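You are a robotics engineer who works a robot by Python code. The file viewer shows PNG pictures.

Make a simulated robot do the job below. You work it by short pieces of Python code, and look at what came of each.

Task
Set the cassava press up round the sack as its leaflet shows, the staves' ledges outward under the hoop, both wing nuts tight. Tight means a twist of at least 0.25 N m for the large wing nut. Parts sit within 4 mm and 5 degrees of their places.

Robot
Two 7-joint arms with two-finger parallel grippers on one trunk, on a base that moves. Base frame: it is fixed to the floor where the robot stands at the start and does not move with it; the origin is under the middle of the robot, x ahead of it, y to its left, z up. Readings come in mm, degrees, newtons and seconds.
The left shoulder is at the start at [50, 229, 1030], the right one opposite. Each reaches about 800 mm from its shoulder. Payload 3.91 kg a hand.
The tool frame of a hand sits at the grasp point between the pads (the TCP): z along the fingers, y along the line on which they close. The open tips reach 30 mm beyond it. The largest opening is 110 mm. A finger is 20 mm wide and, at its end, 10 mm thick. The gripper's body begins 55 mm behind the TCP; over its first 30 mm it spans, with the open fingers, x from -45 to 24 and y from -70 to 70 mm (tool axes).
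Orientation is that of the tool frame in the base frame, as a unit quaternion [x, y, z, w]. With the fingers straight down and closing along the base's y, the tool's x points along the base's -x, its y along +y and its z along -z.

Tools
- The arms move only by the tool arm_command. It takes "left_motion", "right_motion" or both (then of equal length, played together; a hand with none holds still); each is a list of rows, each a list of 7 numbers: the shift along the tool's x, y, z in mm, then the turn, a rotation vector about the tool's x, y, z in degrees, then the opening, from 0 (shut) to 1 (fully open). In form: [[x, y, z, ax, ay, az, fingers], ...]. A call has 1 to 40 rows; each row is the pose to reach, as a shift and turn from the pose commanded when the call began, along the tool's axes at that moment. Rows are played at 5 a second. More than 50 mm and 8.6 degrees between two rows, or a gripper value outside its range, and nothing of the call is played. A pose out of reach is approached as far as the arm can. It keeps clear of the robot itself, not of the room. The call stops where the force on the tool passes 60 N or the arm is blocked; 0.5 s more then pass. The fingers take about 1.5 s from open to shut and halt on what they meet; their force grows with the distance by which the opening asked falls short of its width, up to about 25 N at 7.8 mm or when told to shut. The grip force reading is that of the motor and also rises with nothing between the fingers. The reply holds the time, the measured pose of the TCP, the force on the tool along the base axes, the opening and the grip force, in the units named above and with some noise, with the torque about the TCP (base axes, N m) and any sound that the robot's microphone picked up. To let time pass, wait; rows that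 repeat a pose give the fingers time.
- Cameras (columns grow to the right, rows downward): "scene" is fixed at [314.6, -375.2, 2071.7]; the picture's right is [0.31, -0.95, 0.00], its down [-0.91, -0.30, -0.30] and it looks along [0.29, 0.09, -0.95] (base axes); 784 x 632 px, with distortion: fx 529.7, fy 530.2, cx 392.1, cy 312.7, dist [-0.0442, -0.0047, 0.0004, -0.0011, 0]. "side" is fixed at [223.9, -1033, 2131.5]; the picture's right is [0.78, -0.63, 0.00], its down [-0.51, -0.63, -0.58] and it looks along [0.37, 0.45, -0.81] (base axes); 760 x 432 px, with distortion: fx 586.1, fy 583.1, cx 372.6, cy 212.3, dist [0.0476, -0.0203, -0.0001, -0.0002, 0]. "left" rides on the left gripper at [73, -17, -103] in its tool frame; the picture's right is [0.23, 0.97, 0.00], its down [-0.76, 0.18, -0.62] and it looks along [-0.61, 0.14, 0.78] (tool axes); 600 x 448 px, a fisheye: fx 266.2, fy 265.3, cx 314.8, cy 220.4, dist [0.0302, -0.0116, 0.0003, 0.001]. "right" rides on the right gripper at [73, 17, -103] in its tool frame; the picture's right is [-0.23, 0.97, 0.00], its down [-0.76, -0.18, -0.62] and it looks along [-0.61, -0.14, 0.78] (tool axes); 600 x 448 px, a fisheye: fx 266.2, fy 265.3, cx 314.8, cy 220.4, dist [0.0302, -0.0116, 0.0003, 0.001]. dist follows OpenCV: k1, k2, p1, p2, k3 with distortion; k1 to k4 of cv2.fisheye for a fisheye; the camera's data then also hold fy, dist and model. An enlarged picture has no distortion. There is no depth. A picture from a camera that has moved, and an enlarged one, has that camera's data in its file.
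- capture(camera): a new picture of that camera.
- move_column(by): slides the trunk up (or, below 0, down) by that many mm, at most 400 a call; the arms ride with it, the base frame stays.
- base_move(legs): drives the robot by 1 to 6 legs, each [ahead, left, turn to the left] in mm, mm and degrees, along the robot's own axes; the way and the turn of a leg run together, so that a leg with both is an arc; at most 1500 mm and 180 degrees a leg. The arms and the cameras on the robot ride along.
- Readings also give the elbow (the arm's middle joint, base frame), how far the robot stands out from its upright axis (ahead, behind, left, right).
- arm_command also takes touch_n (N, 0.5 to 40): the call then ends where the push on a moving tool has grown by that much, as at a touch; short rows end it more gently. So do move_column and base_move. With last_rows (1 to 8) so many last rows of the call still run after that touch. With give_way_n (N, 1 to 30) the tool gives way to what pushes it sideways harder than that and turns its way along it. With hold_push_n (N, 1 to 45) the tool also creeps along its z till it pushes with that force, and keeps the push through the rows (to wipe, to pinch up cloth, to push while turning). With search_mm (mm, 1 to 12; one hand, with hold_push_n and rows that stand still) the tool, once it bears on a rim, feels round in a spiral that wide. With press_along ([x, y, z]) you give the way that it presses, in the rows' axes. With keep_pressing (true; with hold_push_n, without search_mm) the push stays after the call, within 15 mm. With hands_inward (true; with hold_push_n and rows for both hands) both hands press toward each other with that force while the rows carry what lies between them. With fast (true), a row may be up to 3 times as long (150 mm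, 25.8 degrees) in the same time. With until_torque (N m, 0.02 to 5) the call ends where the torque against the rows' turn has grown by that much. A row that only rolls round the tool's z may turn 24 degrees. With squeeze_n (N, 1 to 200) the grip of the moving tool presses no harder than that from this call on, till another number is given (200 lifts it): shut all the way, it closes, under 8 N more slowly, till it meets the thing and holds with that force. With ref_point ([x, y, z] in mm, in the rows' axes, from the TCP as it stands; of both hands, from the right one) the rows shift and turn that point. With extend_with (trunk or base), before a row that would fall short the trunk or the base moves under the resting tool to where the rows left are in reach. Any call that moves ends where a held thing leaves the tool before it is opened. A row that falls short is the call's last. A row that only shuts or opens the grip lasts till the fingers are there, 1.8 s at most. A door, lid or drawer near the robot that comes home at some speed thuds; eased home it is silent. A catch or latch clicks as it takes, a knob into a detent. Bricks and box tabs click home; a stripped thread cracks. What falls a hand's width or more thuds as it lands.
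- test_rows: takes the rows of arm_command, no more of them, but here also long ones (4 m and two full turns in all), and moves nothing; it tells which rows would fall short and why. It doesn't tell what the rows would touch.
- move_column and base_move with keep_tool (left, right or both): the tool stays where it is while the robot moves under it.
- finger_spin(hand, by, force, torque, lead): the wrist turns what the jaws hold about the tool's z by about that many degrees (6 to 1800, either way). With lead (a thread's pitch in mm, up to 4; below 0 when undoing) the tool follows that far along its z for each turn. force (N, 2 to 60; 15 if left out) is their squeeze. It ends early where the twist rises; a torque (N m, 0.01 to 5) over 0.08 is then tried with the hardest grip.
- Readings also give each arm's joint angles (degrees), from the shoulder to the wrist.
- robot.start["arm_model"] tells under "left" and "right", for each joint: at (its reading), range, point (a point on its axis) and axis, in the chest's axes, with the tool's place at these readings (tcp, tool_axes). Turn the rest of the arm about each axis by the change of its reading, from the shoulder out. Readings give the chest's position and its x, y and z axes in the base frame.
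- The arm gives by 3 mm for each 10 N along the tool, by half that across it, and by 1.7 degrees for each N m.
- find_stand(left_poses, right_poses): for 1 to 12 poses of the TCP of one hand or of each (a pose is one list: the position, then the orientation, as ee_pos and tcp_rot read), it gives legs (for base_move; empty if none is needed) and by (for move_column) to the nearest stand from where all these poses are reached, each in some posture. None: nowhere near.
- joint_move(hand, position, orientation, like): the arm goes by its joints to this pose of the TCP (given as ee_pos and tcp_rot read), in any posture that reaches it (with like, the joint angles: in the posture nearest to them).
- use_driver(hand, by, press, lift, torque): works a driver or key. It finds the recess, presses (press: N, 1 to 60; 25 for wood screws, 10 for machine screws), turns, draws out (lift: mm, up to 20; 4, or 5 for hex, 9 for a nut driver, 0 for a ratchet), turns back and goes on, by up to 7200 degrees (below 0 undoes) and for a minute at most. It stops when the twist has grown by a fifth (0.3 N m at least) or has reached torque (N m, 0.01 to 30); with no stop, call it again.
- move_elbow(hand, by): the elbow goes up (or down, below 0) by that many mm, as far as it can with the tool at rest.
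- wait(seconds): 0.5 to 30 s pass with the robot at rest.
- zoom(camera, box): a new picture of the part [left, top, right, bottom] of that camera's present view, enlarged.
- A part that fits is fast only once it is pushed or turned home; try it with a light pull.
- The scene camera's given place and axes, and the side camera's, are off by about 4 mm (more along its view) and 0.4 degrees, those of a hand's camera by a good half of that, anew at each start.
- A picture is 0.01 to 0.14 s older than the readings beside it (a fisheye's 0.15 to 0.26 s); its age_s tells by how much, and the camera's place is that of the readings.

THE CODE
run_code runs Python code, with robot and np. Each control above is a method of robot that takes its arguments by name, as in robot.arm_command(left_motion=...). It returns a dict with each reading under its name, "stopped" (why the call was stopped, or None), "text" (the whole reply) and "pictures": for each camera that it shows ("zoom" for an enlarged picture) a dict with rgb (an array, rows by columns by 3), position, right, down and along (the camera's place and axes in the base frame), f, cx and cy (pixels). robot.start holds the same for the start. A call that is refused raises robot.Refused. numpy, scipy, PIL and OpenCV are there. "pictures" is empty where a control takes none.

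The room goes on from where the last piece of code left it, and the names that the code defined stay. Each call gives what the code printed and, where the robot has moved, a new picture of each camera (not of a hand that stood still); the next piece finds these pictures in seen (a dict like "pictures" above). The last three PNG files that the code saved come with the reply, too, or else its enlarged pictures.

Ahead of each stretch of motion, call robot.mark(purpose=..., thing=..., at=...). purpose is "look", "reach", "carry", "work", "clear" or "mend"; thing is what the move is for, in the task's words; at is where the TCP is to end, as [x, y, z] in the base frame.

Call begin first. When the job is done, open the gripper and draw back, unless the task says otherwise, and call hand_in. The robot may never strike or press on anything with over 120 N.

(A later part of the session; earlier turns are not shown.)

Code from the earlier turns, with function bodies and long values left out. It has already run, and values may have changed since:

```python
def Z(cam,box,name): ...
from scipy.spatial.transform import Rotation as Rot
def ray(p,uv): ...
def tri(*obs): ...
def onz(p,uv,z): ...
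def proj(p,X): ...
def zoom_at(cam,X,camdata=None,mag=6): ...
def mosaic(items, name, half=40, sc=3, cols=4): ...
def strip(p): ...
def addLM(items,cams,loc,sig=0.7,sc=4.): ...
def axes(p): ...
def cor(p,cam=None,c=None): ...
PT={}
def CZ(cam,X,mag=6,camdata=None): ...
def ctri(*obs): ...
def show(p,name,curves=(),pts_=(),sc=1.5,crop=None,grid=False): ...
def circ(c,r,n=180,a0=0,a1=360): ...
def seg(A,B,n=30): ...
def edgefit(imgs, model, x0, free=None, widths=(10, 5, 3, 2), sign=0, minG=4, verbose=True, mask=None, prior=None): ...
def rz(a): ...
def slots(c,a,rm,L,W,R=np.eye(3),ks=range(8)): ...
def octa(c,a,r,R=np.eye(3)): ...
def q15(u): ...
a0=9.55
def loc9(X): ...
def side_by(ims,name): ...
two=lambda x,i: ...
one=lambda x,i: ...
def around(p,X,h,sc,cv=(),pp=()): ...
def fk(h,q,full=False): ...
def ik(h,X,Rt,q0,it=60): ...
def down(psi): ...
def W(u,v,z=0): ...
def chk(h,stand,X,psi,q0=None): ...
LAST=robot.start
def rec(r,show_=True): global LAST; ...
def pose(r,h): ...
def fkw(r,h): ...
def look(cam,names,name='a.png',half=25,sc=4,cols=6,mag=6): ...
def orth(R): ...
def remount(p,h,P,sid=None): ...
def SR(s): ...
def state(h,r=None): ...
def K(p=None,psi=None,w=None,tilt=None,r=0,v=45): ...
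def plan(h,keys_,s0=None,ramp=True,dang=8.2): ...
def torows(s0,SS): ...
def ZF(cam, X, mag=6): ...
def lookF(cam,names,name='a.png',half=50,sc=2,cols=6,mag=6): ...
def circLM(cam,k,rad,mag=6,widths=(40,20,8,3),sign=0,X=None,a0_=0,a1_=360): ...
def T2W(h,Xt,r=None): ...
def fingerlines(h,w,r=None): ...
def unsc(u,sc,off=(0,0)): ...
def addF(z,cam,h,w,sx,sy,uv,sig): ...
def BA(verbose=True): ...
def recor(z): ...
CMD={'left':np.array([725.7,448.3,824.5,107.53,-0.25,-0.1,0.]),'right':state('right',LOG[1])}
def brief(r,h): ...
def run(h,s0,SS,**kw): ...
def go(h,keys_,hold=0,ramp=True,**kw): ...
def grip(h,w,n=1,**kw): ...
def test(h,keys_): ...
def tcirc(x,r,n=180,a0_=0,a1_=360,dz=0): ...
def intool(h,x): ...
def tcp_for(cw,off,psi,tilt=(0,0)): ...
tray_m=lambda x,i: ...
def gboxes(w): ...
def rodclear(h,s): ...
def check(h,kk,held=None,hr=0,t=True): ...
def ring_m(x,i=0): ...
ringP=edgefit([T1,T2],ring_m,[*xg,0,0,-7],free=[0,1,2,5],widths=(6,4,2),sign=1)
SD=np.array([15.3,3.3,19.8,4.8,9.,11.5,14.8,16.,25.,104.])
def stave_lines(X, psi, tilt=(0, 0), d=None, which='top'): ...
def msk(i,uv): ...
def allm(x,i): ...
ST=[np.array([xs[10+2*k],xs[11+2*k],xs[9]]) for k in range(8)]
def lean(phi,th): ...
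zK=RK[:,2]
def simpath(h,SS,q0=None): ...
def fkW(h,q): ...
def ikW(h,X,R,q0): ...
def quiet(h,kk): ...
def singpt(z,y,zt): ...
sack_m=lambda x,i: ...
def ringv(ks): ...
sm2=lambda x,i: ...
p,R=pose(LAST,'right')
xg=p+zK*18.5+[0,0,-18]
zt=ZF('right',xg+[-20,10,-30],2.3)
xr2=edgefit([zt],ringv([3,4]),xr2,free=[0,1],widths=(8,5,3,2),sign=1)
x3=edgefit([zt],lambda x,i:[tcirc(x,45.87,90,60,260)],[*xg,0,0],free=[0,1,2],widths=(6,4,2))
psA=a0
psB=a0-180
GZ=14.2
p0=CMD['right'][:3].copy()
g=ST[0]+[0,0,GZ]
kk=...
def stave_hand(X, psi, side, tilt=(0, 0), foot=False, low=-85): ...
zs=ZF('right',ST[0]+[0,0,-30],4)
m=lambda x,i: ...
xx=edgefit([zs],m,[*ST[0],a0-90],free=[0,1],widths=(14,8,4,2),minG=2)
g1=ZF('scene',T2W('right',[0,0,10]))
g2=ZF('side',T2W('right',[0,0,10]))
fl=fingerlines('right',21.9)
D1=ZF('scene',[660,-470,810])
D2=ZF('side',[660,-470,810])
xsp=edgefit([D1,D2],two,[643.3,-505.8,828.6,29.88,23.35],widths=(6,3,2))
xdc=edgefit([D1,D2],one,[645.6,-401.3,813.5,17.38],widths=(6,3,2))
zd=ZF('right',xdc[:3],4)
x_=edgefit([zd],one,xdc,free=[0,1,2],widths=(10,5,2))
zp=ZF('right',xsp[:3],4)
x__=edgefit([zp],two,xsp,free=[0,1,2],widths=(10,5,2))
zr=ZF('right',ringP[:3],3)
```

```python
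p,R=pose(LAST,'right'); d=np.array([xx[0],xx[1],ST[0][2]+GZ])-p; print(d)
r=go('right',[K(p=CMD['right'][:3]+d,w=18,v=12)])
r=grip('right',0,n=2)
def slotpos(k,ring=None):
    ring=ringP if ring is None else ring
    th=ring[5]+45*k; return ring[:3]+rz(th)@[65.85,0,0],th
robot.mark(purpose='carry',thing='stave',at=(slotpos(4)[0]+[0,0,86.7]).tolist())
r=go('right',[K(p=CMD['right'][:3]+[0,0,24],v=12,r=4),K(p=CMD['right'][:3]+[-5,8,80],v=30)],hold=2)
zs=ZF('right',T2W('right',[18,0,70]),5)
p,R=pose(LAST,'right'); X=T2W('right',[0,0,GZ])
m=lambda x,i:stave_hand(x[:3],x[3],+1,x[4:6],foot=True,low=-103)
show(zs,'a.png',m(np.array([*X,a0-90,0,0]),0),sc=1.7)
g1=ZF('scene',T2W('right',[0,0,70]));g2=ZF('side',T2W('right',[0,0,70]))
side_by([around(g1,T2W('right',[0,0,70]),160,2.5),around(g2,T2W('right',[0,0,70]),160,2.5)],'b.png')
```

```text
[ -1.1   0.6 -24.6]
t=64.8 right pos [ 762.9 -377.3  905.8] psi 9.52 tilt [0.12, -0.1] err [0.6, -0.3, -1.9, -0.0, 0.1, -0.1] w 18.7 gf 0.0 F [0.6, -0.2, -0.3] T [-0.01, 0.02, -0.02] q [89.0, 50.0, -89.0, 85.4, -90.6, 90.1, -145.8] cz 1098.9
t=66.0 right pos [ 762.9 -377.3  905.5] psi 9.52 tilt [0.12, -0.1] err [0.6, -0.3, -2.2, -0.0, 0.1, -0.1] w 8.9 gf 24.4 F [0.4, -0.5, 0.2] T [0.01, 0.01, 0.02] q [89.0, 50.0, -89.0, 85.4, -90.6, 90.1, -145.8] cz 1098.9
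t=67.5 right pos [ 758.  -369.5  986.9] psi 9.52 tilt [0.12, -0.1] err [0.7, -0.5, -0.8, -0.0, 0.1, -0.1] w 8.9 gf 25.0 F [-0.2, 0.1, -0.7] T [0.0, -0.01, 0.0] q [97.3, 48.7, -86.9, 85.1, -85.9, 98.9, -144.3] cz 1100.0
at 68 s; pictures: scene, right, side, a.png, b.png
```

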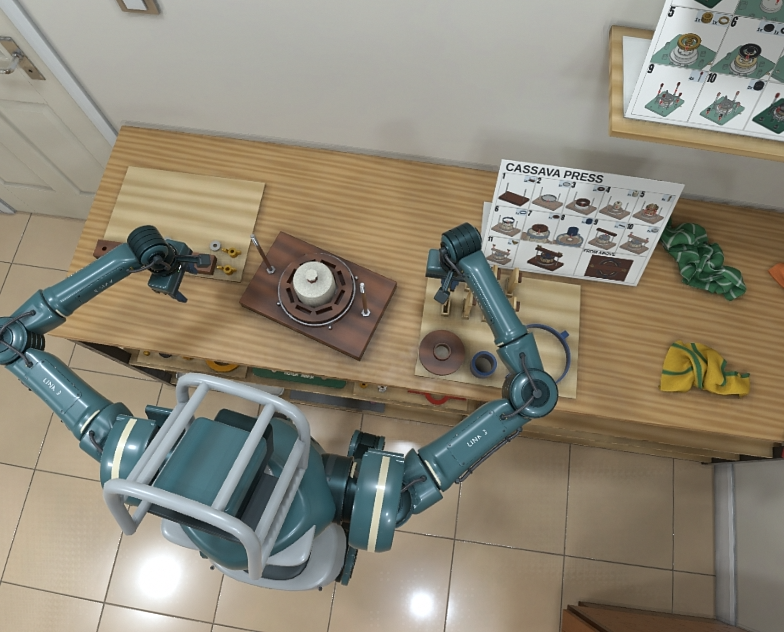

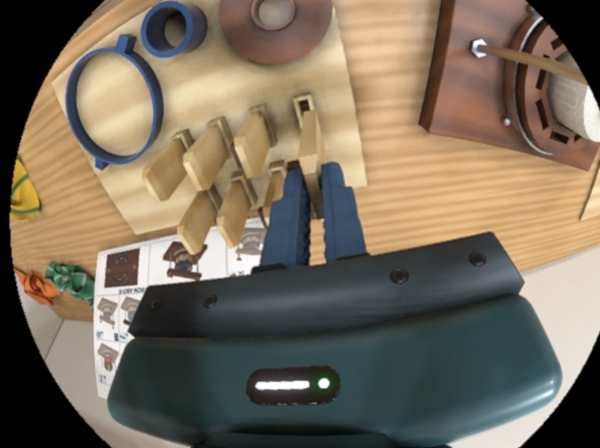

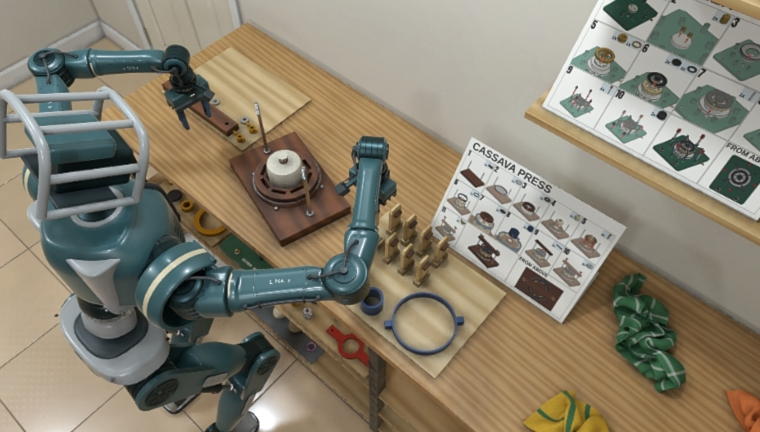

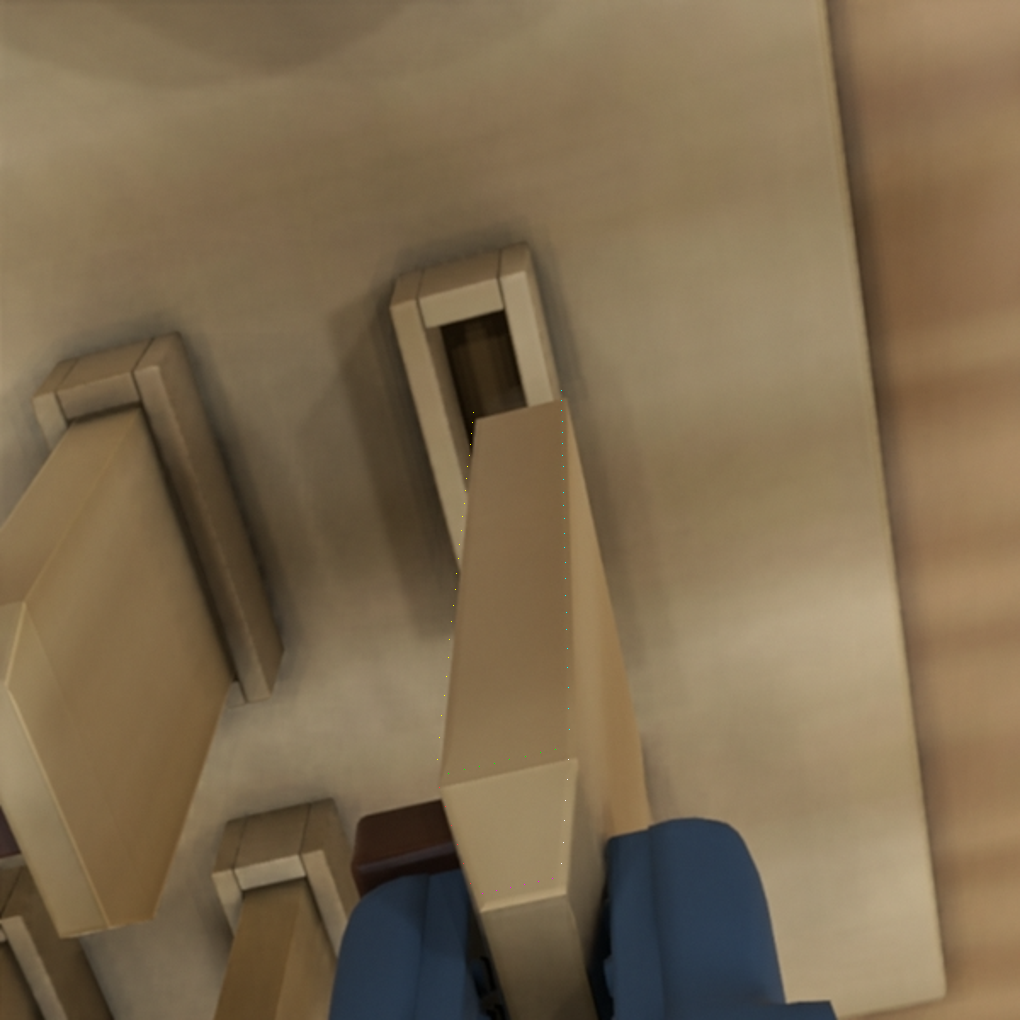

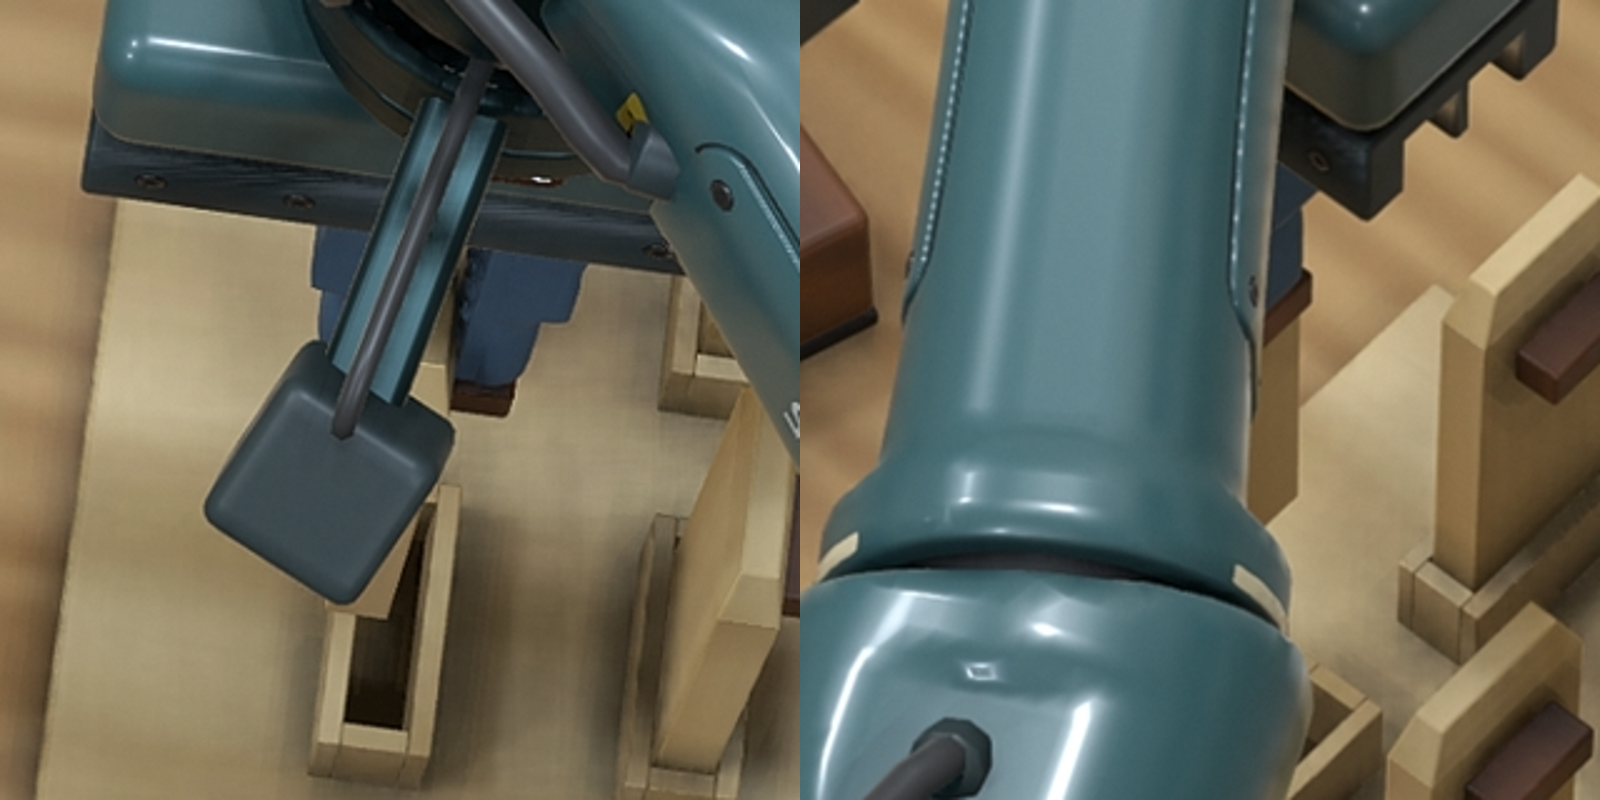

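```python
u0,v0=proj(g1,T2W('right',[0,0,70]))[0]; off=(int(u0-160),int(v0-160))
p,R=pose(LAST,'right')
for uh,us in[((477,419),(387,618)),((568,400),(328,612))]:
    X,er=tri((zs,unsc(uh,1.7)),(g1,unsc(us,2.5,off))); print(R.T@(X-p),er)
def toolimg(z,h):
    # the same picture with its camera given in the tool frame
    p,R=pose(LAST,h); q=dict(z); q['position']=R.T@(z['position']-p)
    for k in('right','down','along'): q[k]=R.T@z[k]
    return q
def stave_tool(x,i=0,Hf=None):
    # x: top centre x,y,z in tool; foot centre x,y ; foot depth
    a1,b1,a2,b2,h1,lw,lo,lt,lb,H=SD; Hf=x[5]
    top=np.array(x[:3]); zax=np.array([x[3]-x[0],x[4]-x[1],Hf]); zax/=np.linalg.norm(zax)
    yax=np.cross(zax,[1,0,0]); yax/=np.linalg.norm(yax); xax=np.cross(yax,zax); Rr=np.stack([xax,yax,zax],1); E=[]
    def e(A,B,n=12,m=.1):
        A=np.array(A,float);B=np.array(B,float);E.append(seg(A+(B-A)*m,B-(B-A)*m,n)@Rr.T+top)
    e((a2,-b2,h1),(a2,b2,h1),10);e((a1,-b1,0),(a1,b1,0),8)
    e((a2,-b2,h1),(a2,-b2,Hf),30,.03);e((a2,b2,h1),(a2,b2,Hf),30,.03)
    e((a1,b1,0),(a2,b2,h1),6);e((a1,-b1,0),(a2,-b2,h1),6);e((a2,-b2,Hf),(a2,b2,Hf),14)
    e((a2,b2,Hf),(-8,b2,Hf),14)
    return E
zT=toolimg(zs,'right')
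xt_=edgefit([zT],stave_tool,[-1,0.5,13.4,-1,0.5,103],free=[0,1,3,4],widths=(10,6,3,2),minG=2)
xt2=edgefit([zT],stave_tool,xt_,free=[0,1,3,4,5],widths=(3,2),minG=2)
show(zT,'a.png',stave_tool(xt_),sc=2.2,crop=(150,180,450,600))
```

```text
[ 18.5  -5.1 118.3] [0.2, 0.2]
[ 15.7   4.3 127.5] [0.2, 0.2]
fit [-0.52, 0.02, 13.4, -1.06, -0.0, 103.0] n 105 inl 0.74 med 0.46
fit [-0.58, 0.23, 13.4, 2.15, 0.71, 91.1] n 113 inl 0.94 med 0.32
at 68 s; pictures: a.png
```

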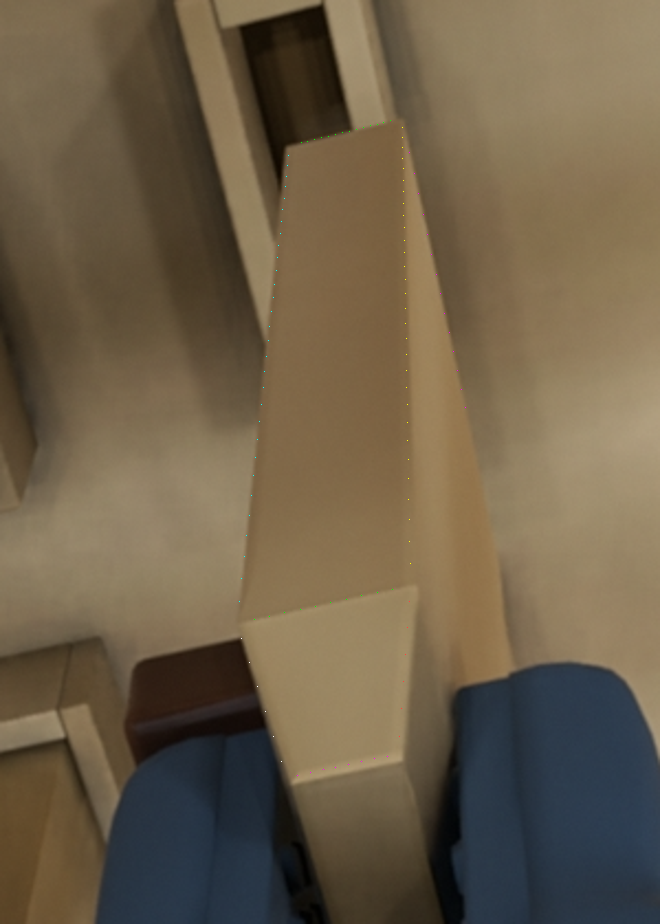

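```python
SD[:5]=[15.0,3.0,20.0,5.0,9.6]
footT=np.array([-1.2,0.1,118.7])
def ps_for(k,AB):
    th=ringP[5]+45*k; ps=th+90 if AB=='A' else th-90
    while ps>55: ps-=360
    return ps
k=4; sp_,th=slotpos(k); ps=ps_for(k,'A')
hov=tcp_for(sp_+[0,0,7],footT,ps); print(hov,ps)
kk=[K(p=[600,-200,995],psi=-50,r=90),K(p=hov+[-8,-5,16],psi=ps,r=14,v=40),K(p=hov,v=15)]
SS=check('right',kk,held=footT,hr=21)
r=go('right',kk,hold=2)
def measure(k,AB,x0=None,ks=None,name='a.png',Hf=104.5,ztop=None):
    h='right'; p,R=pose(LAST,h)
    z1=ZF(h,T2W(h,[18,0,85]),5); zT=toolimg(z1,h)
    x0=np.array([-0.5,0.1,ztop or 13.4,-1,0.1,Hf]) if x0 is None else np.array(x0)
    xt_=edgefit([zT],stave_tool,x0,free=[0,1,3,4],widths=(14,8,4,2),minG=2)
    z2=ZF(h,T2W(h,[25,0,125]),3)
    ks=ks or ([k-1,k,k-2] if AB=='A' else [k+1,k,k+2])
    def rm(x,i=0):
        out=[]
        for kk_ in ks:
            sl=slots(x[:3],x[5],65.85,40.78,10.61,np.eye(3),[kk_])
            if kk_==k:
                end=sl[0] if AB=='A' else sl[2]; out.append(end)
            else: out+=sl
        return out
    xr_=edgefit([z2],rm,ringP,free=[0,1,5],widths=(10,6,3,2),sign=1)
    foot=p+R@np.array([xt_[3],xt_[4],xt_[2]+105.3]); sp_,th=slotpos(k,xr_)
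    dw=sp_-foot; dt=R.T@dw; s=state(h)
    dpsi=(th+(90 if AB=='A' else -90)-s[3]+180)%360-180
    axw=R@np.array([xt_[3]-xt_[0],xt_[4]-xt_[1],Hf])/Hf
    print('to slot: world',np.round(dw,2).tolist(),'tool',np.round(dt,2).tolist(),'dpsi',round(dpsi,2),'lean(deg, world)',np.round(np.degrees(axw[:2]),2).tolist())
    side_by([show(zT,None,stave_tool(xt_),sc=1.5),show(z2,None,rm(xr_),sc=1.5)],name)
    return dict(xt=xt_,ring=xr_,dw=dw,dpsi=dpsi,axw=axw,z1=z1,z2=z2)
M=measure(4,'A')
```

```text
[629.9 -50.2 976.6] -97.05712507093261
16 rows; min rod clearance 26.8 at [ 639.9 -238.9  993.1  -36.2]
held clearance 30.2 [ 626.3 -216.3  993.7  -44. ]
16 rows
every row is in reach
t=71.2 right pos [631.4 -49.9 975.7] psi -96.81 tilt [0.15, -0.17] err [1.5, 0.3, -0.9, 0.2, 0.2, -0.2] w 8.9 gf 25.1 F [0.0, 0.0, -0.4] T [-0.01, 0.0, 0.0] q [101.5, 6.2, -92.1, 84.3, -78.7, 90.2, 2.9] cz 1099.9
fit [-0.73, 0.11, 13.4, -1.47, -0.38, 104.5] n 118 inl 0.83 med 0.3
fit [696.24, -58.12, 850.94, 0.0, 0.0, -7.17] n 73 inl 1.0 med 0.22
to slot: world [-0.3, 1.1, -6.05] tool [1.04, -0.44, 6.05] dpsi -0.36 lean(deg, world) [-0.14, -0.22]
at 71 s; pictures: scene, right, side, a.png
```

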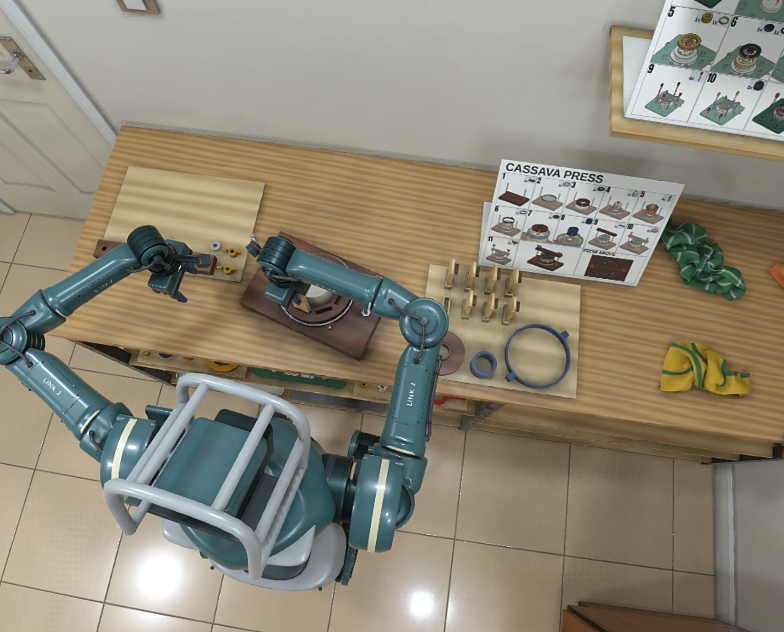

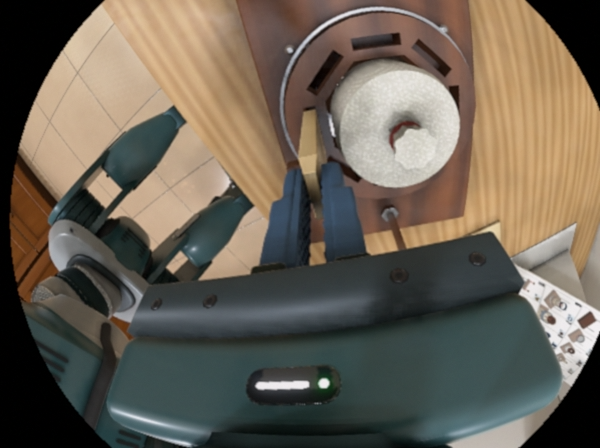

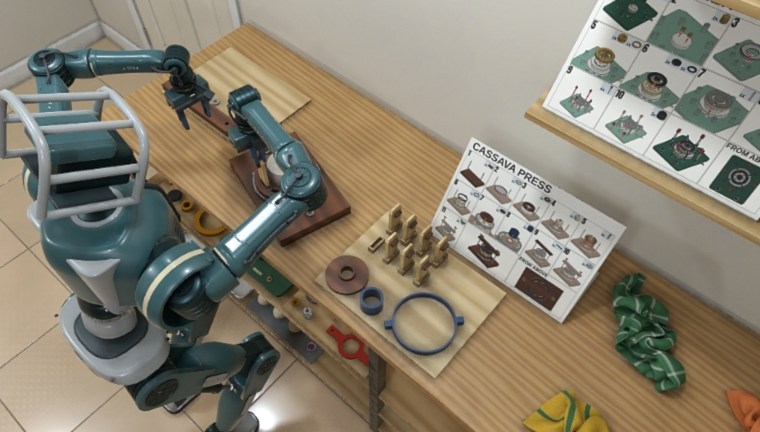

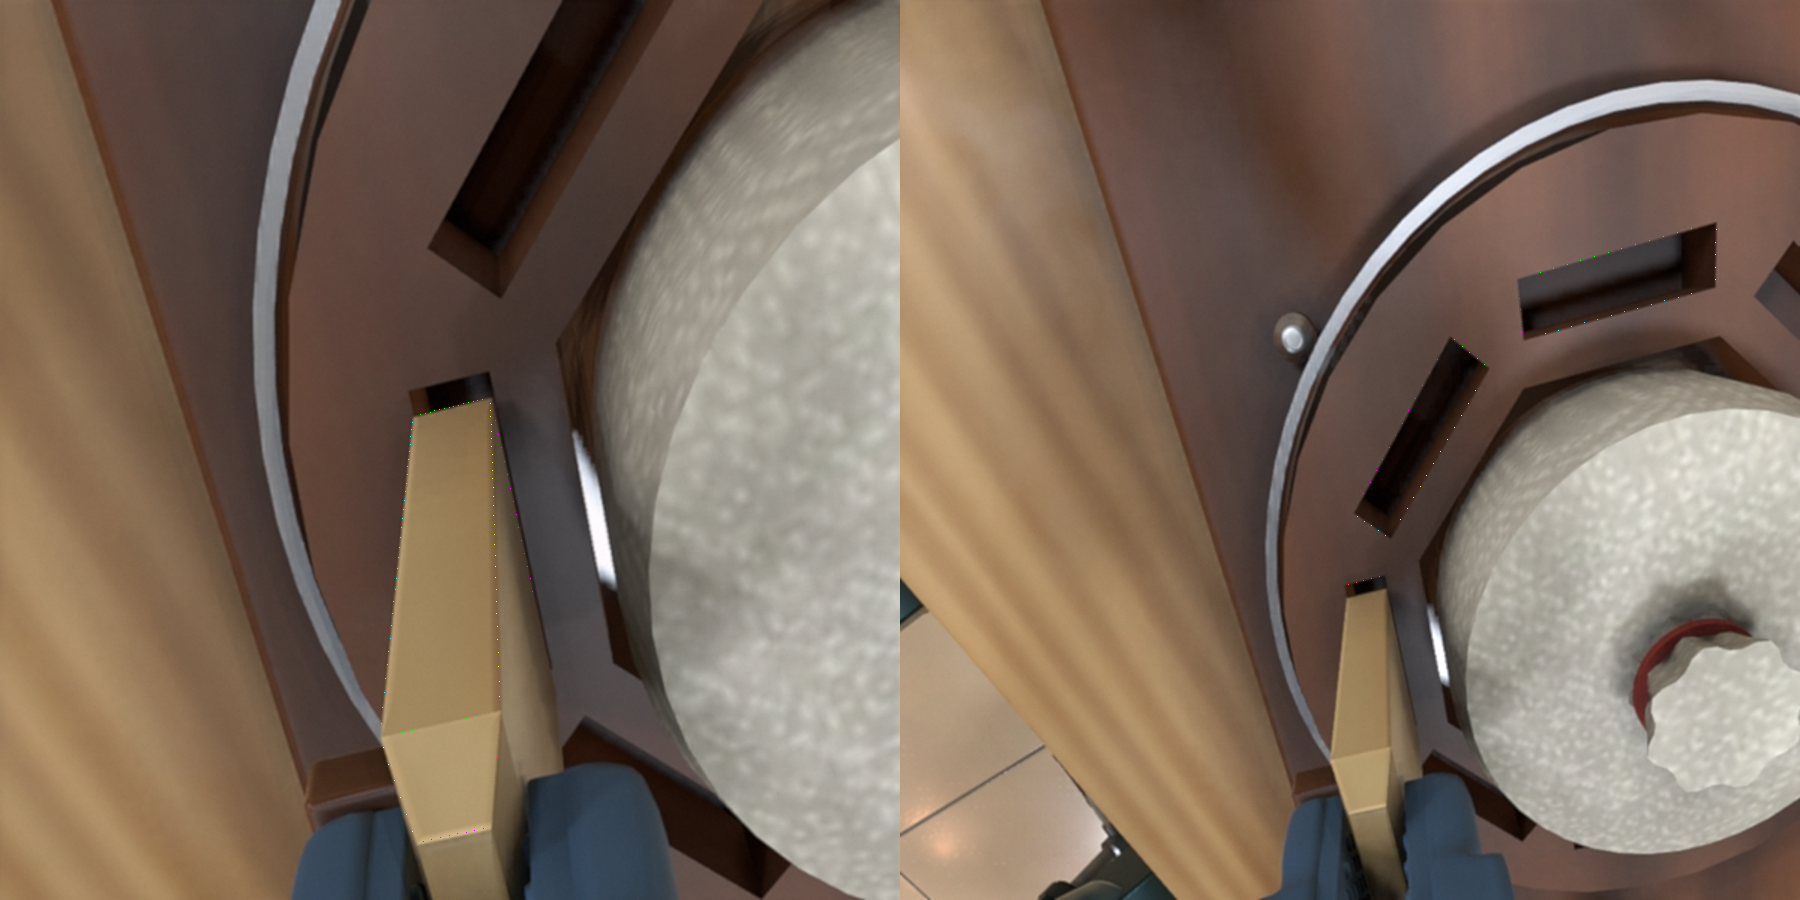

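```python
def insert(M,depth=33.3,tn=5):
    h='right'; s0=CMD[h].copy(); gap=-M['dw'][2]; SS=[]
    def at(dz,f=1.):
        s=s0.copy(); s[:2]+=M['dw'][:2]*f; s[3]+=M['dpsi']*f; s[2]-=dz; return s
    SS.append(at(max(gap-4,0)*0.8)); 
    for dz in(gap-2.5,gap-0.7,gap+1.2,gap+3.5): SS.append(at(max(dz,0)))
    for dz in np.linspace(gap+3.5,gap+depth-5,6)[1:]: SS.append(at(dz))
    SS.append(at(gap+depth-2)); SS.append(at(gap+depth))
    z0=LAST['right_ee_pos'][2]
    r=run(h,s0,np.array(SS),touch_n=tn)
    print('sunk into the slot by',round(z0-r['right_ee_pos'][2]-gap,1)); return r
r=insert(M)
zs=ZF('right',T2W('right',[18,0,75]),4); show(zs,'a.png',sc=1.2)
```

```text
(cmd reset) stopped in row 12 (right hand): the force on the tool changed by as much as was asked; the commanded pose now lies on the row's line, as far along as the tool got
t=74.2 right pos [629.7 -50.3 942.4] psi -97.29 tilt [-0.09, -0.08] err [0.0, 0.0, 0.0, 0.0, 0.0, 0.0] w 8.9 gf 25.3 F [-0.9, -0.6, 1.0] T [0.01, 0.0, -0.02] q [98.5, 6.0, -94.4, 85.0, -81.3, 87.4, 4.1] cz 1099.8
   ! stopped in row 12 (right hand): the force on the tool changed by as much as was asked; the commanded pose now lies on the row's line, as far along as the tool got
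sunk into the slot by 27.2
at 74 s; pictures: scene, right, side, a.png
```

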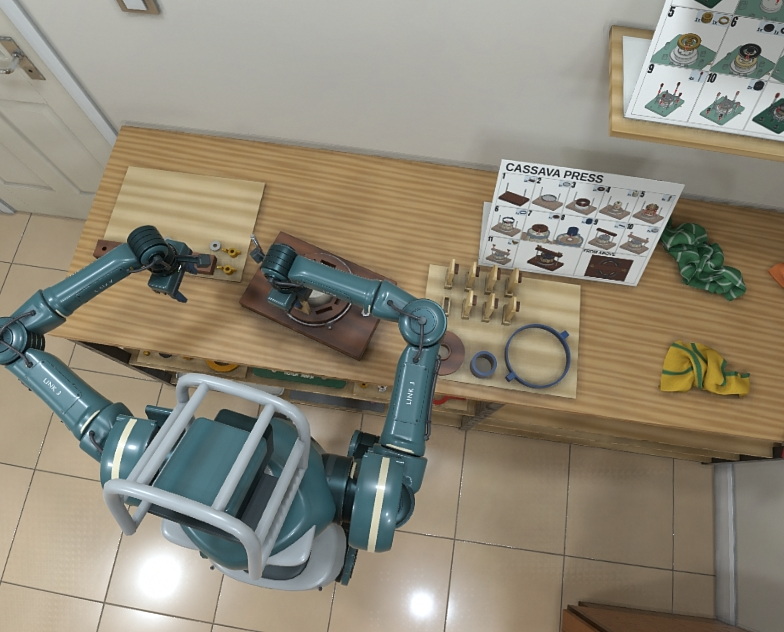

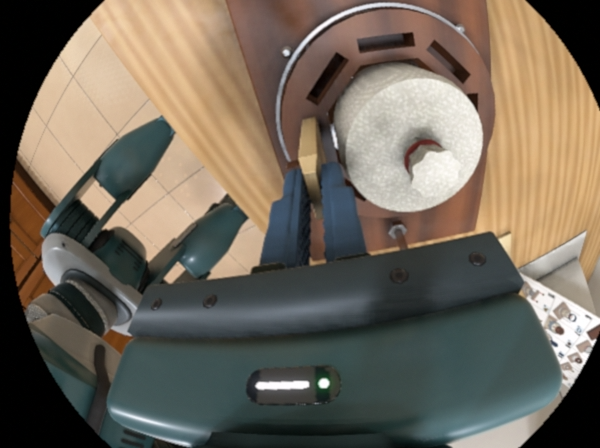

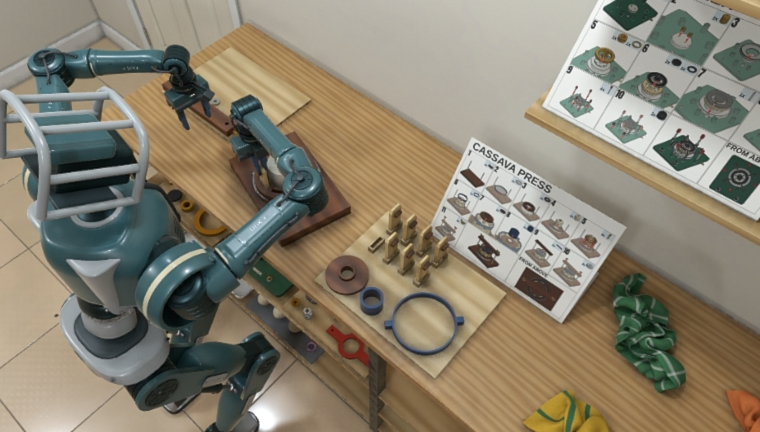

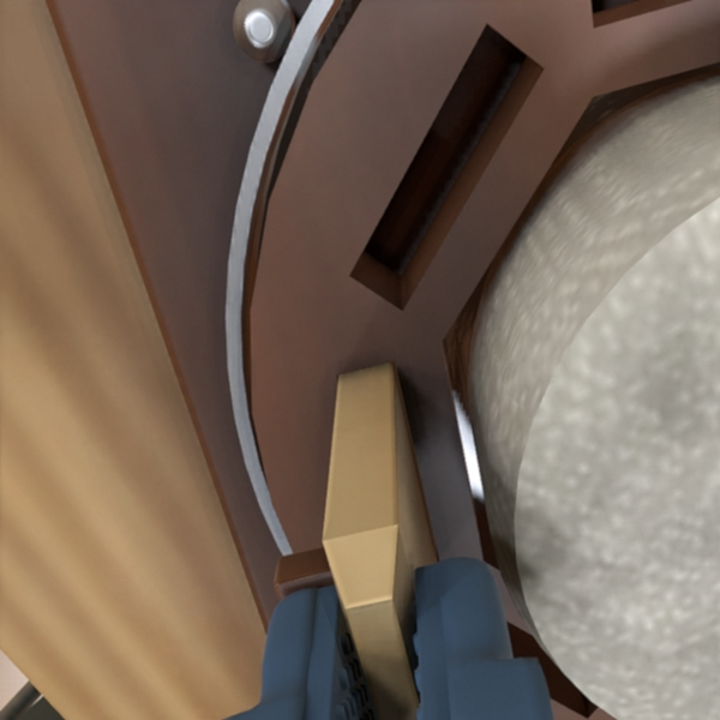

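```python
z2=M['z2']; xr_=M['ring']
z3=ZF('right',slotpos(2,xr_)[0],5)
xr4=edgefit([z3],lambda x,i:slots(x[:3],x[5],65.85,40.78,10.61,np.eye(3),[2]),xr_,free=[0,1],widths=(10,6,3,2),sign=1)
cv=[np.concatenate(slots(xr4[:3]-[0,0,d],xr4[5],65.85,40.78,10.61,np.eye(3),[2])) for d in(0,28,33)]
z3b=dict(z3); z3b['rgb']=np.clip((z3['rgb']/255.)**0.6*255,0,255).astype(np.uint8)
show(z3b,'a.png',cv,sc=2.4,crop=(80,0,560,320))
```

```text
numpy/_core/fromnumeric.py:3860: RuntimeWarning: Mean of empty slice.
  return _methods._mean(a, axis=axis, dtype=dtype,
numpy/_core/_methods.py:144: RuntimeWarning: invalid value encountered in scalar divide
  ret = ret.dtype.type(ret / rcount)
fit [717.71, 116.01, 850.94, 0.0, 0.0, -7.17] n 0 inl nan med nan
at 74 s; pictures: a.png
```

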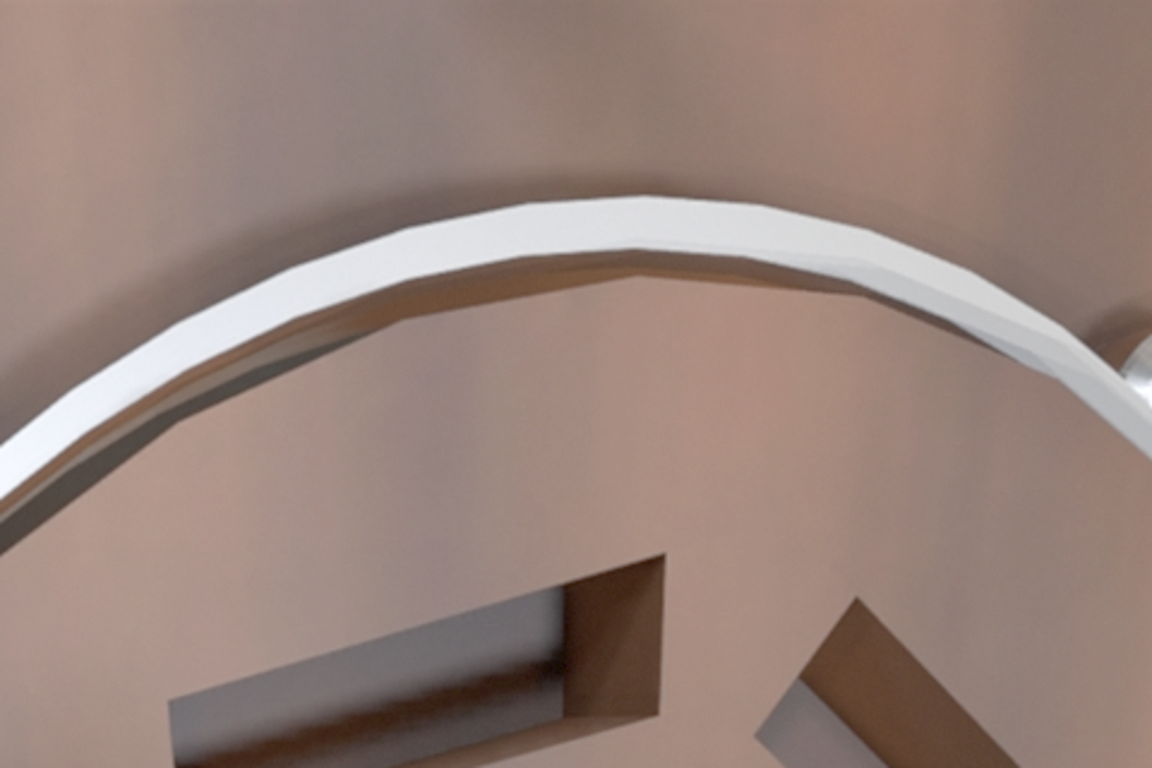

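```python
top=onz(z3,unsc((659,714),2.4,(80,0)),850.9)
o,d=ray(z3,unsc((563,718),2.4,(80,0)))
t=((top-o)[:2]@d[:2])/(d[:2]@d[:2]); B=o+t*d; print(top,B,top-B, slotpos(2,xr_))
zT=toolimg(zs,'right')
f=lambda x,i: stave_tool(x)[:2]+stave_tool(x)[4:6]
show(zT,'a.png',stave_tool(M['xt']),sc=2.5,crop=(200,250,450,560))
print(LAST['right_ee_pos'])
```

```text
[722.3  -2.1 850.9] [722.2  -2.2 825.8] [ 0.1  0.2 25.1] (array([704.5,   7.2, 850.9]), np.float64(82.82893728534341))
[629.7, -50.3, 942.4]
at 74 s; pictures: a.png
```

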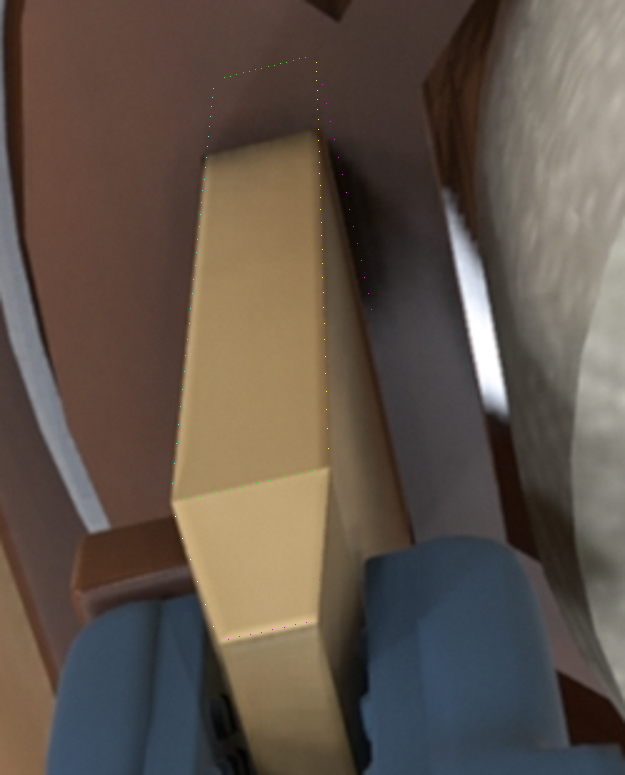

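```python
def depth(z,ut,ub,zt=850.9):
    top=onz(z,ut,zt); o,d=ray(z,ub); t=((top-o)[:2]@d[:2])/(d[:2]@d[:2]); return top-(o+t*d)
print(depth(M['z1'],unsc((501,297),1.5),unsc((496,252),1.5)), depth(z2,unsc((1716-900,287),1.5),unsc((1682-900,280),1.5)), depth(zs,unsc((403,309),1.2),unsc((400,276),1.2)))
z4=ZF('right',slotpos(3,xr_)[0]+[0,0,-10],6); z4b=dict(z4); z4b['rgb']=np.clip((z4['rgb']/255.)**0.55*255,0,255).astype(np.uint8)
show(z4b,'a.png',sc=1.6)
```

```text
[ 0.3 -0.1 27.9] [-0.4 -1.4 26.3] [ 0.2 -0.1 24. ]
at 74 s; pictures: a.png
```

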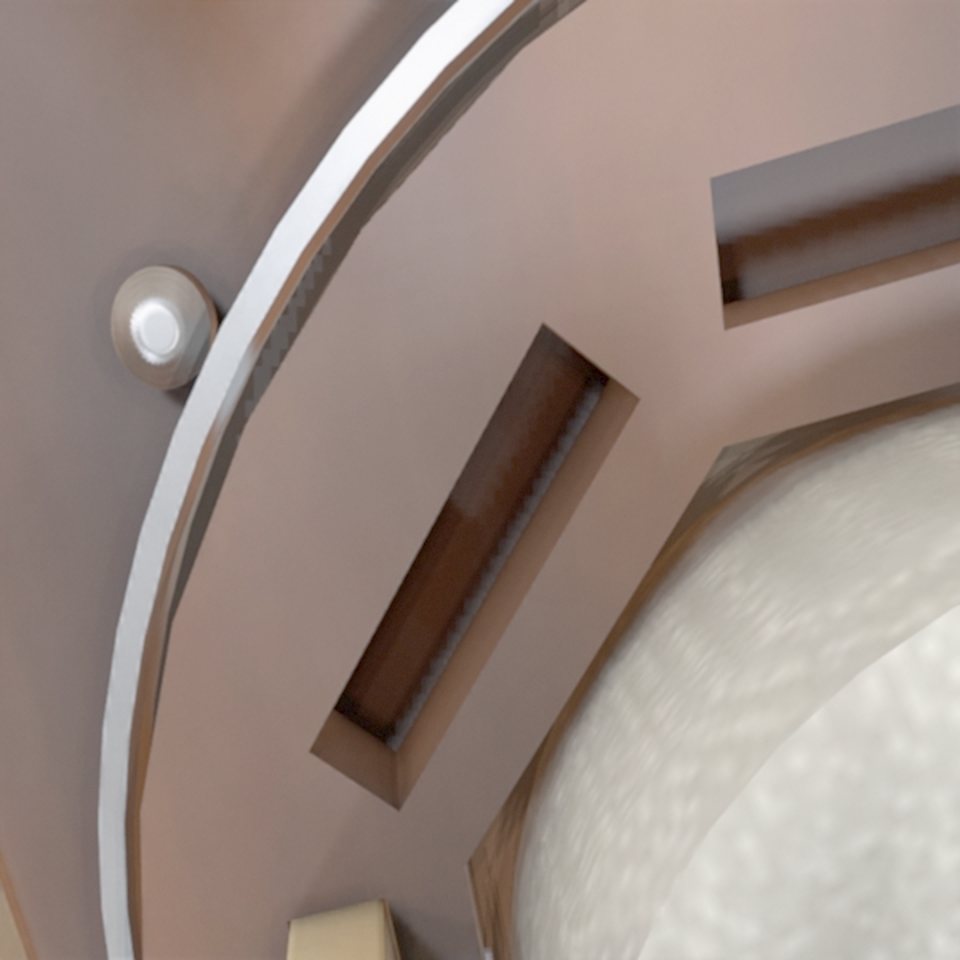

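```python
RACK=set(range(1,8)); PLACED={4}; STOP=929.0; GOFF=np.array([-1.0,-0.2,1.3])
def obst_clear(Pw,skip_rack=None):
    # clearance of world points from rods, sack, ring, placed and racked staves
    best={}
    def upd(n,d): best[n]=min(best.get(n,1e9),float(np.min(d)))
    def cyl(c,r,zt): 
        dr=np.linalg.norm(Pw[:,:2]-c[:2],axis=1)-r; dz=Pw[:,2]-zt; return np.where((dr>0)&(dz>0),np.hypot(dr,dz),np.maximum(dr,dz))
    def box(c,th,zt):
        L=(Pw-[c[0],c[1],0])@rz(th); d=np.stack([np.maximum(-5-L[:,0],L[:,0]-15),np.abs(L[:,1])-20,L[:,2]-zt],1)
        d2=np.stack([np.abs(L[:,0])-5,np.abs(L[:,1])-20,L[:,2]-zt],1); d[:,1]+=8; d[:,2]+=17
        f=lambda d:np.linalg.norm(np.maximum(d,0),axis=1)+np.minimum(d.max(1),0)
        return np.minimum(f(d),f(d2))
    for k in('rodL_top','rodR_top'): upd('rod',cyl(PT[k],5,1015.5))
    upd('sack',cyl(ringP,49,901)); upd('sack',cyl(ringP,15,929)); upd('ring',cyl(ringP,96,851))
    upd('spacer',cyl(xsp,30,829))
    for k in PLACED: c,th=slotpos(k); upd('placed',box(c,th,STOP))
    for i in RACK:
        if i!=skip_rack: upd('rack',box(ST[i],a0-90,892))
    return best
def check2(kk,held=None,skip_rack=None,t=False,first=0.0):
    h='right'; s0,SS=plan(h,kk,CMD[h].copy()); D=np.vstack([s0,SS]); D=np.vstack([D[:-1]*(1-f)+D[1:]*f for f in(0.25,0.5,0.75,1.0)])
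    D=D[(np.linalg.norm(D[:,:3]-s0[:3],axis=1)>first)]
    if held:
        sg=1 if held=='B' else -1
        L=np.array([[x,y,z] for x in(-20,-7,7,20) for y in(-5,5) for z in(30,60,90,119)]+[[x,15*sg,40] for x in(-12,12)],float)
        out=obst_clear(np.vstack([L@SR(s).T+s[:3] for s in D]),skip_rack)
    else:
        out=obst_clear(np.vstack([np.array([[x,y*(s[6]*55+o),z] for x in(-10,10) for y in(-1,1) for o,z in((0,30),(10,30),(16,0))])@SR(s).T+s[:3] for s in D]),skip_rack)
    out['hand-rod']=min(rodclear(h,s) for s in D)
    print(len(SS),'rows',{k:round(v,1) for k,v in out.items()})
    if t: print(quiet(h,kk))
def fetch_keys(i,AB,via,zv=990):
    p0=CMD['right'][:3].copy(); ps=psA if AB=='A' else psB; ps0=CMD['right'][3]
    g=ST[i]+[0,0,GZ]+GOFF
    kk=[K(p=p0+[0,0,48],r=22,v=30)]
    for j,v in enumerate(via): kk.append(K(p=[v[0],v[1],zv],psi=ps0+(ps-ps0)*v[2],r=80))
    kk+=[K(p=g+[0,0,60],psi=ps,w=20,r=28),K(p=g+[0,0,18],v=25,r=3),K(p=g,v=11)]
    return kk,g
def release(): 
    robot.mark(purpose='clear',thing='stave',at=(CMD['right'][:3]+[0,0,48]).tolist()); return grip('right',19)
def pinch(i):
    p,R=pose(LAST,'right'); tg=ST[i]+[-1.0,-0.3,GZ-0.4]; d=tg-p; dt=R.T@d; dt[0]=0; print('pinch offset (tool)',dt)
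    s0=CMD['right'].copy(); s2=s0.copy(); s2[6]=0
    if np.abs(dt).max()>1.0:
        s1=s0.copy(); s1[:3]+=R@dt; s1[6]=16/110; s2[:3]=s1[:3]; SS=[s1,s2,s2]
    else: SS=[s2,s2]
    r=run('right',s0,np.array(SS)); RACK.discard(i)
    return r['right_ee_pos'][2]-ST[i][2]
kk,g=fetch_keys(1,'A',[(605,-200,0.4)])
check2(kk,skip_rack=1,first=25)
r=release()
robot.mark(purpose='reach',thing='stave',at=g.tolist())
r=go('right',kk)
```

```text
19 rows {'rod': 32.3, 'sack': 42.7, 'ring': 91.9, 'spacer': 114.0, 'placed': 13.9, 'rack': 26.1, 'hand-rod': np.float64(20.0)}
t=74.7 right pos [629.7 -49.4 944.1] psi -97.29 tilt [-0.09, -0.08] err [0.0, 0.9, 1.7, 0.0, 0.0, 0.0] w 19.0 gf 0.0 F [-0.2, 1.2, -0.1] T [0.01, 0.01, 0.02] q [98.5, 5.9, -94.4, 84.9, -81.3, 87.4, 4.1] cz 1099.8
t=78.9 right pos [ 771.6 -428.9  904.3] psi 9.52 tilt [0.21, 0.25] err [0.8, 0.1, -3.3, -0.0, 0.2, 0.2] w 19.0 gf 0.0 F [0.3, 0.0, 0.0] T [0.0, 0.03, -0.01] q [89.5, 54.5, -89.9, 82.0, -89.9, 89.7, -153.8] cz 1099.5
at 79 s; pictures: scene, right, side
```

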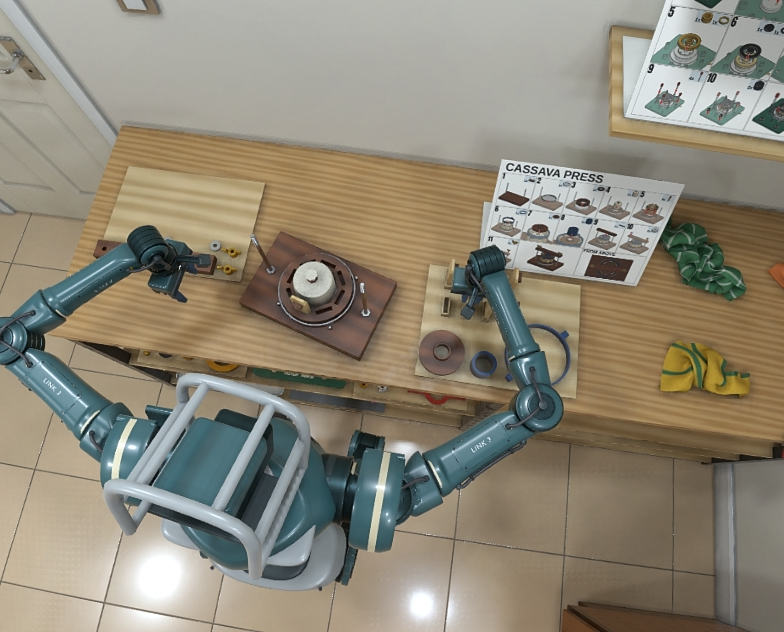

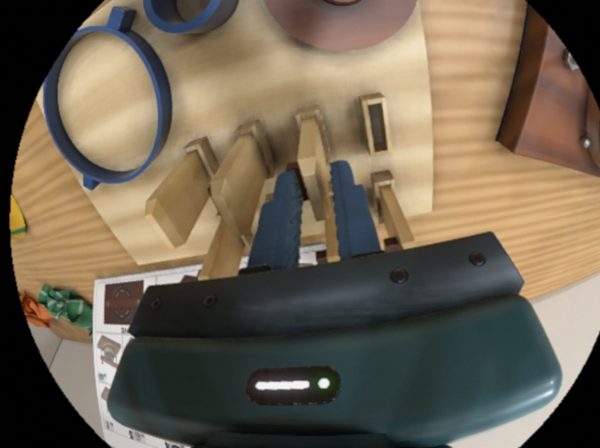

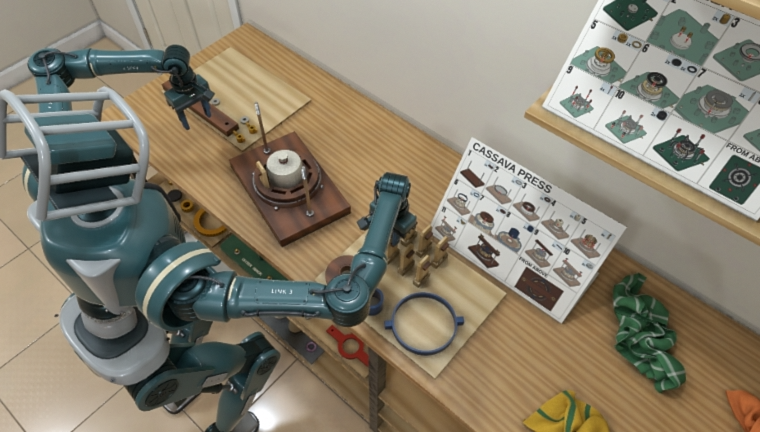

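```python
def placed_fit(ks,name='b.png'):
    T1=ZF('scene',[695,-59,890]);T2=ZF('side',[695,-59,890]); cv=[]; out={}
    def mm(x,i):
        a1,b1,a2,b2,h1,lw,lo,lt,lb,H=SD; R=rz(x[3]-90); E=[]
        def e(A,B,n=12,m=.1):
            A=np.array(A,float);B=np.array(B,float);E.append(seg(A+(B-A)*m,B-(B-A)*m,n)@R.T+x[:3])
        e((-a1,b1,0),(a1,b1,0));e((-a1,-b1,0),(a1,-b1,0));e((a1,-b1,0),(a1,b1,0),4);e((-a1,-b1,0),(-a1,b1,0),4)
        cam=(T1,T2)[i]['position']; L=R.T@(cam-x[:3])
        if L[1]>-60: e((-lw,lo,-lt),(lw,lo,-lt));e((lw,b2+2,-lt),(lw,lo,-lt),6);e((-lw,b2+2,-lt),(-lw,lo,-lt),6)
        sy=1 if L[1]>0 else -1; sx=1 if L[0]>0 else -1
        e((-sx*a2,sy*b2,-h1),(-sx*a2,sy*b2,-35),8); e((sx*a2,-sy*b2,-h1),(sx*a2,-sy*b2,-35),8)
        return E
    for k in ks:
        c,th=slotpos(k); x=edgefit([T1,T2],mm,[c[0],c[1],STOP,th],free=[0,1,2],widths=(4,3,2,1.5),minG=2.5,verbose=False); out[k]=x
        print(k,'top z',round(x[2],1),'radial,tangential off',np.round((rz(-th)@(x[:3]-c))[:2],1))
    side_by([around(T,[695,-59,890],215,2,[cv for k in ks for cv in mm(out[k],i)]) for i,T in enumerate((T1,T2))],name); return out
o=placed_fit([4])
print(fkw(LAST,'right')[0])
zg=pinch(1)
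def carry_keys(k,AB,via,zv,zg,out=(0,0)):
    p0=CMD['right'][:3].copy(); ps0=CMD['right'][3]; ps=ps_for(k,AB); sp_,th=slotpos(k)
    hov=tcp_for(sp_+[0,0,7.5],[-1.0,0,zg+105.3],ps)+HOFF
    kk=[K(p=p0+[0,0,22],v=13,r=2),K(p=p0+[out[0],out[1],zv[0]-p0[2]],r=45,v=40)]
    for v in via: kk.append(K(p=[v[0],v[1],zv[1]],psi=ps0+(ps-ps0)*v[2],r=70))
    kk+=[K(p=[hov[0],hov[1],zv[2]],psi=ps,r=min(25,zv[2]-hov[2]-4)),K(p=hov,v=25)]
    return kk,hov
HOFF=np.array([0,1.0,1.0])
kk,hov=carry_keys(3,'A',[(600,-220,0.55)],(1030,1060,1062),zg,out=(-8,10))
check2(kk,'A',t=True,first=25)
```

```text
4 top z 928.5 radial,tangential off [-0.1 -0.9]
[ 769.9 -428.9  906. ]
pinch offset (tool) [ 0.  -0.  -1.6]
t=79.8 right pos [ 769.8 -429.5  906.9] psi 9.52 tilt [0.21, 0.25] err [-1.0, -0.5, -2.3, -0.0, 0.2, 0.2] w 9.0 gf 24.7 F [-0.3, 0.7, 0.6] T [0.0, 0.04, 0.04] q [89.7, 54.5, -89.9, 82.0, -89.8, 90.0, -153.8] cz 1099.5
27 rows {'rod': 54.0, 'sack': 12.9, 'ring': 9.6, 'spacer': 98.3, 'placed': 8.2, 'rack': 33.2, 'hand-rod': np.float64(43.7)}
(27, 'every row is in reach')
at 80 s; pictures: scene, right, side, b.png
```

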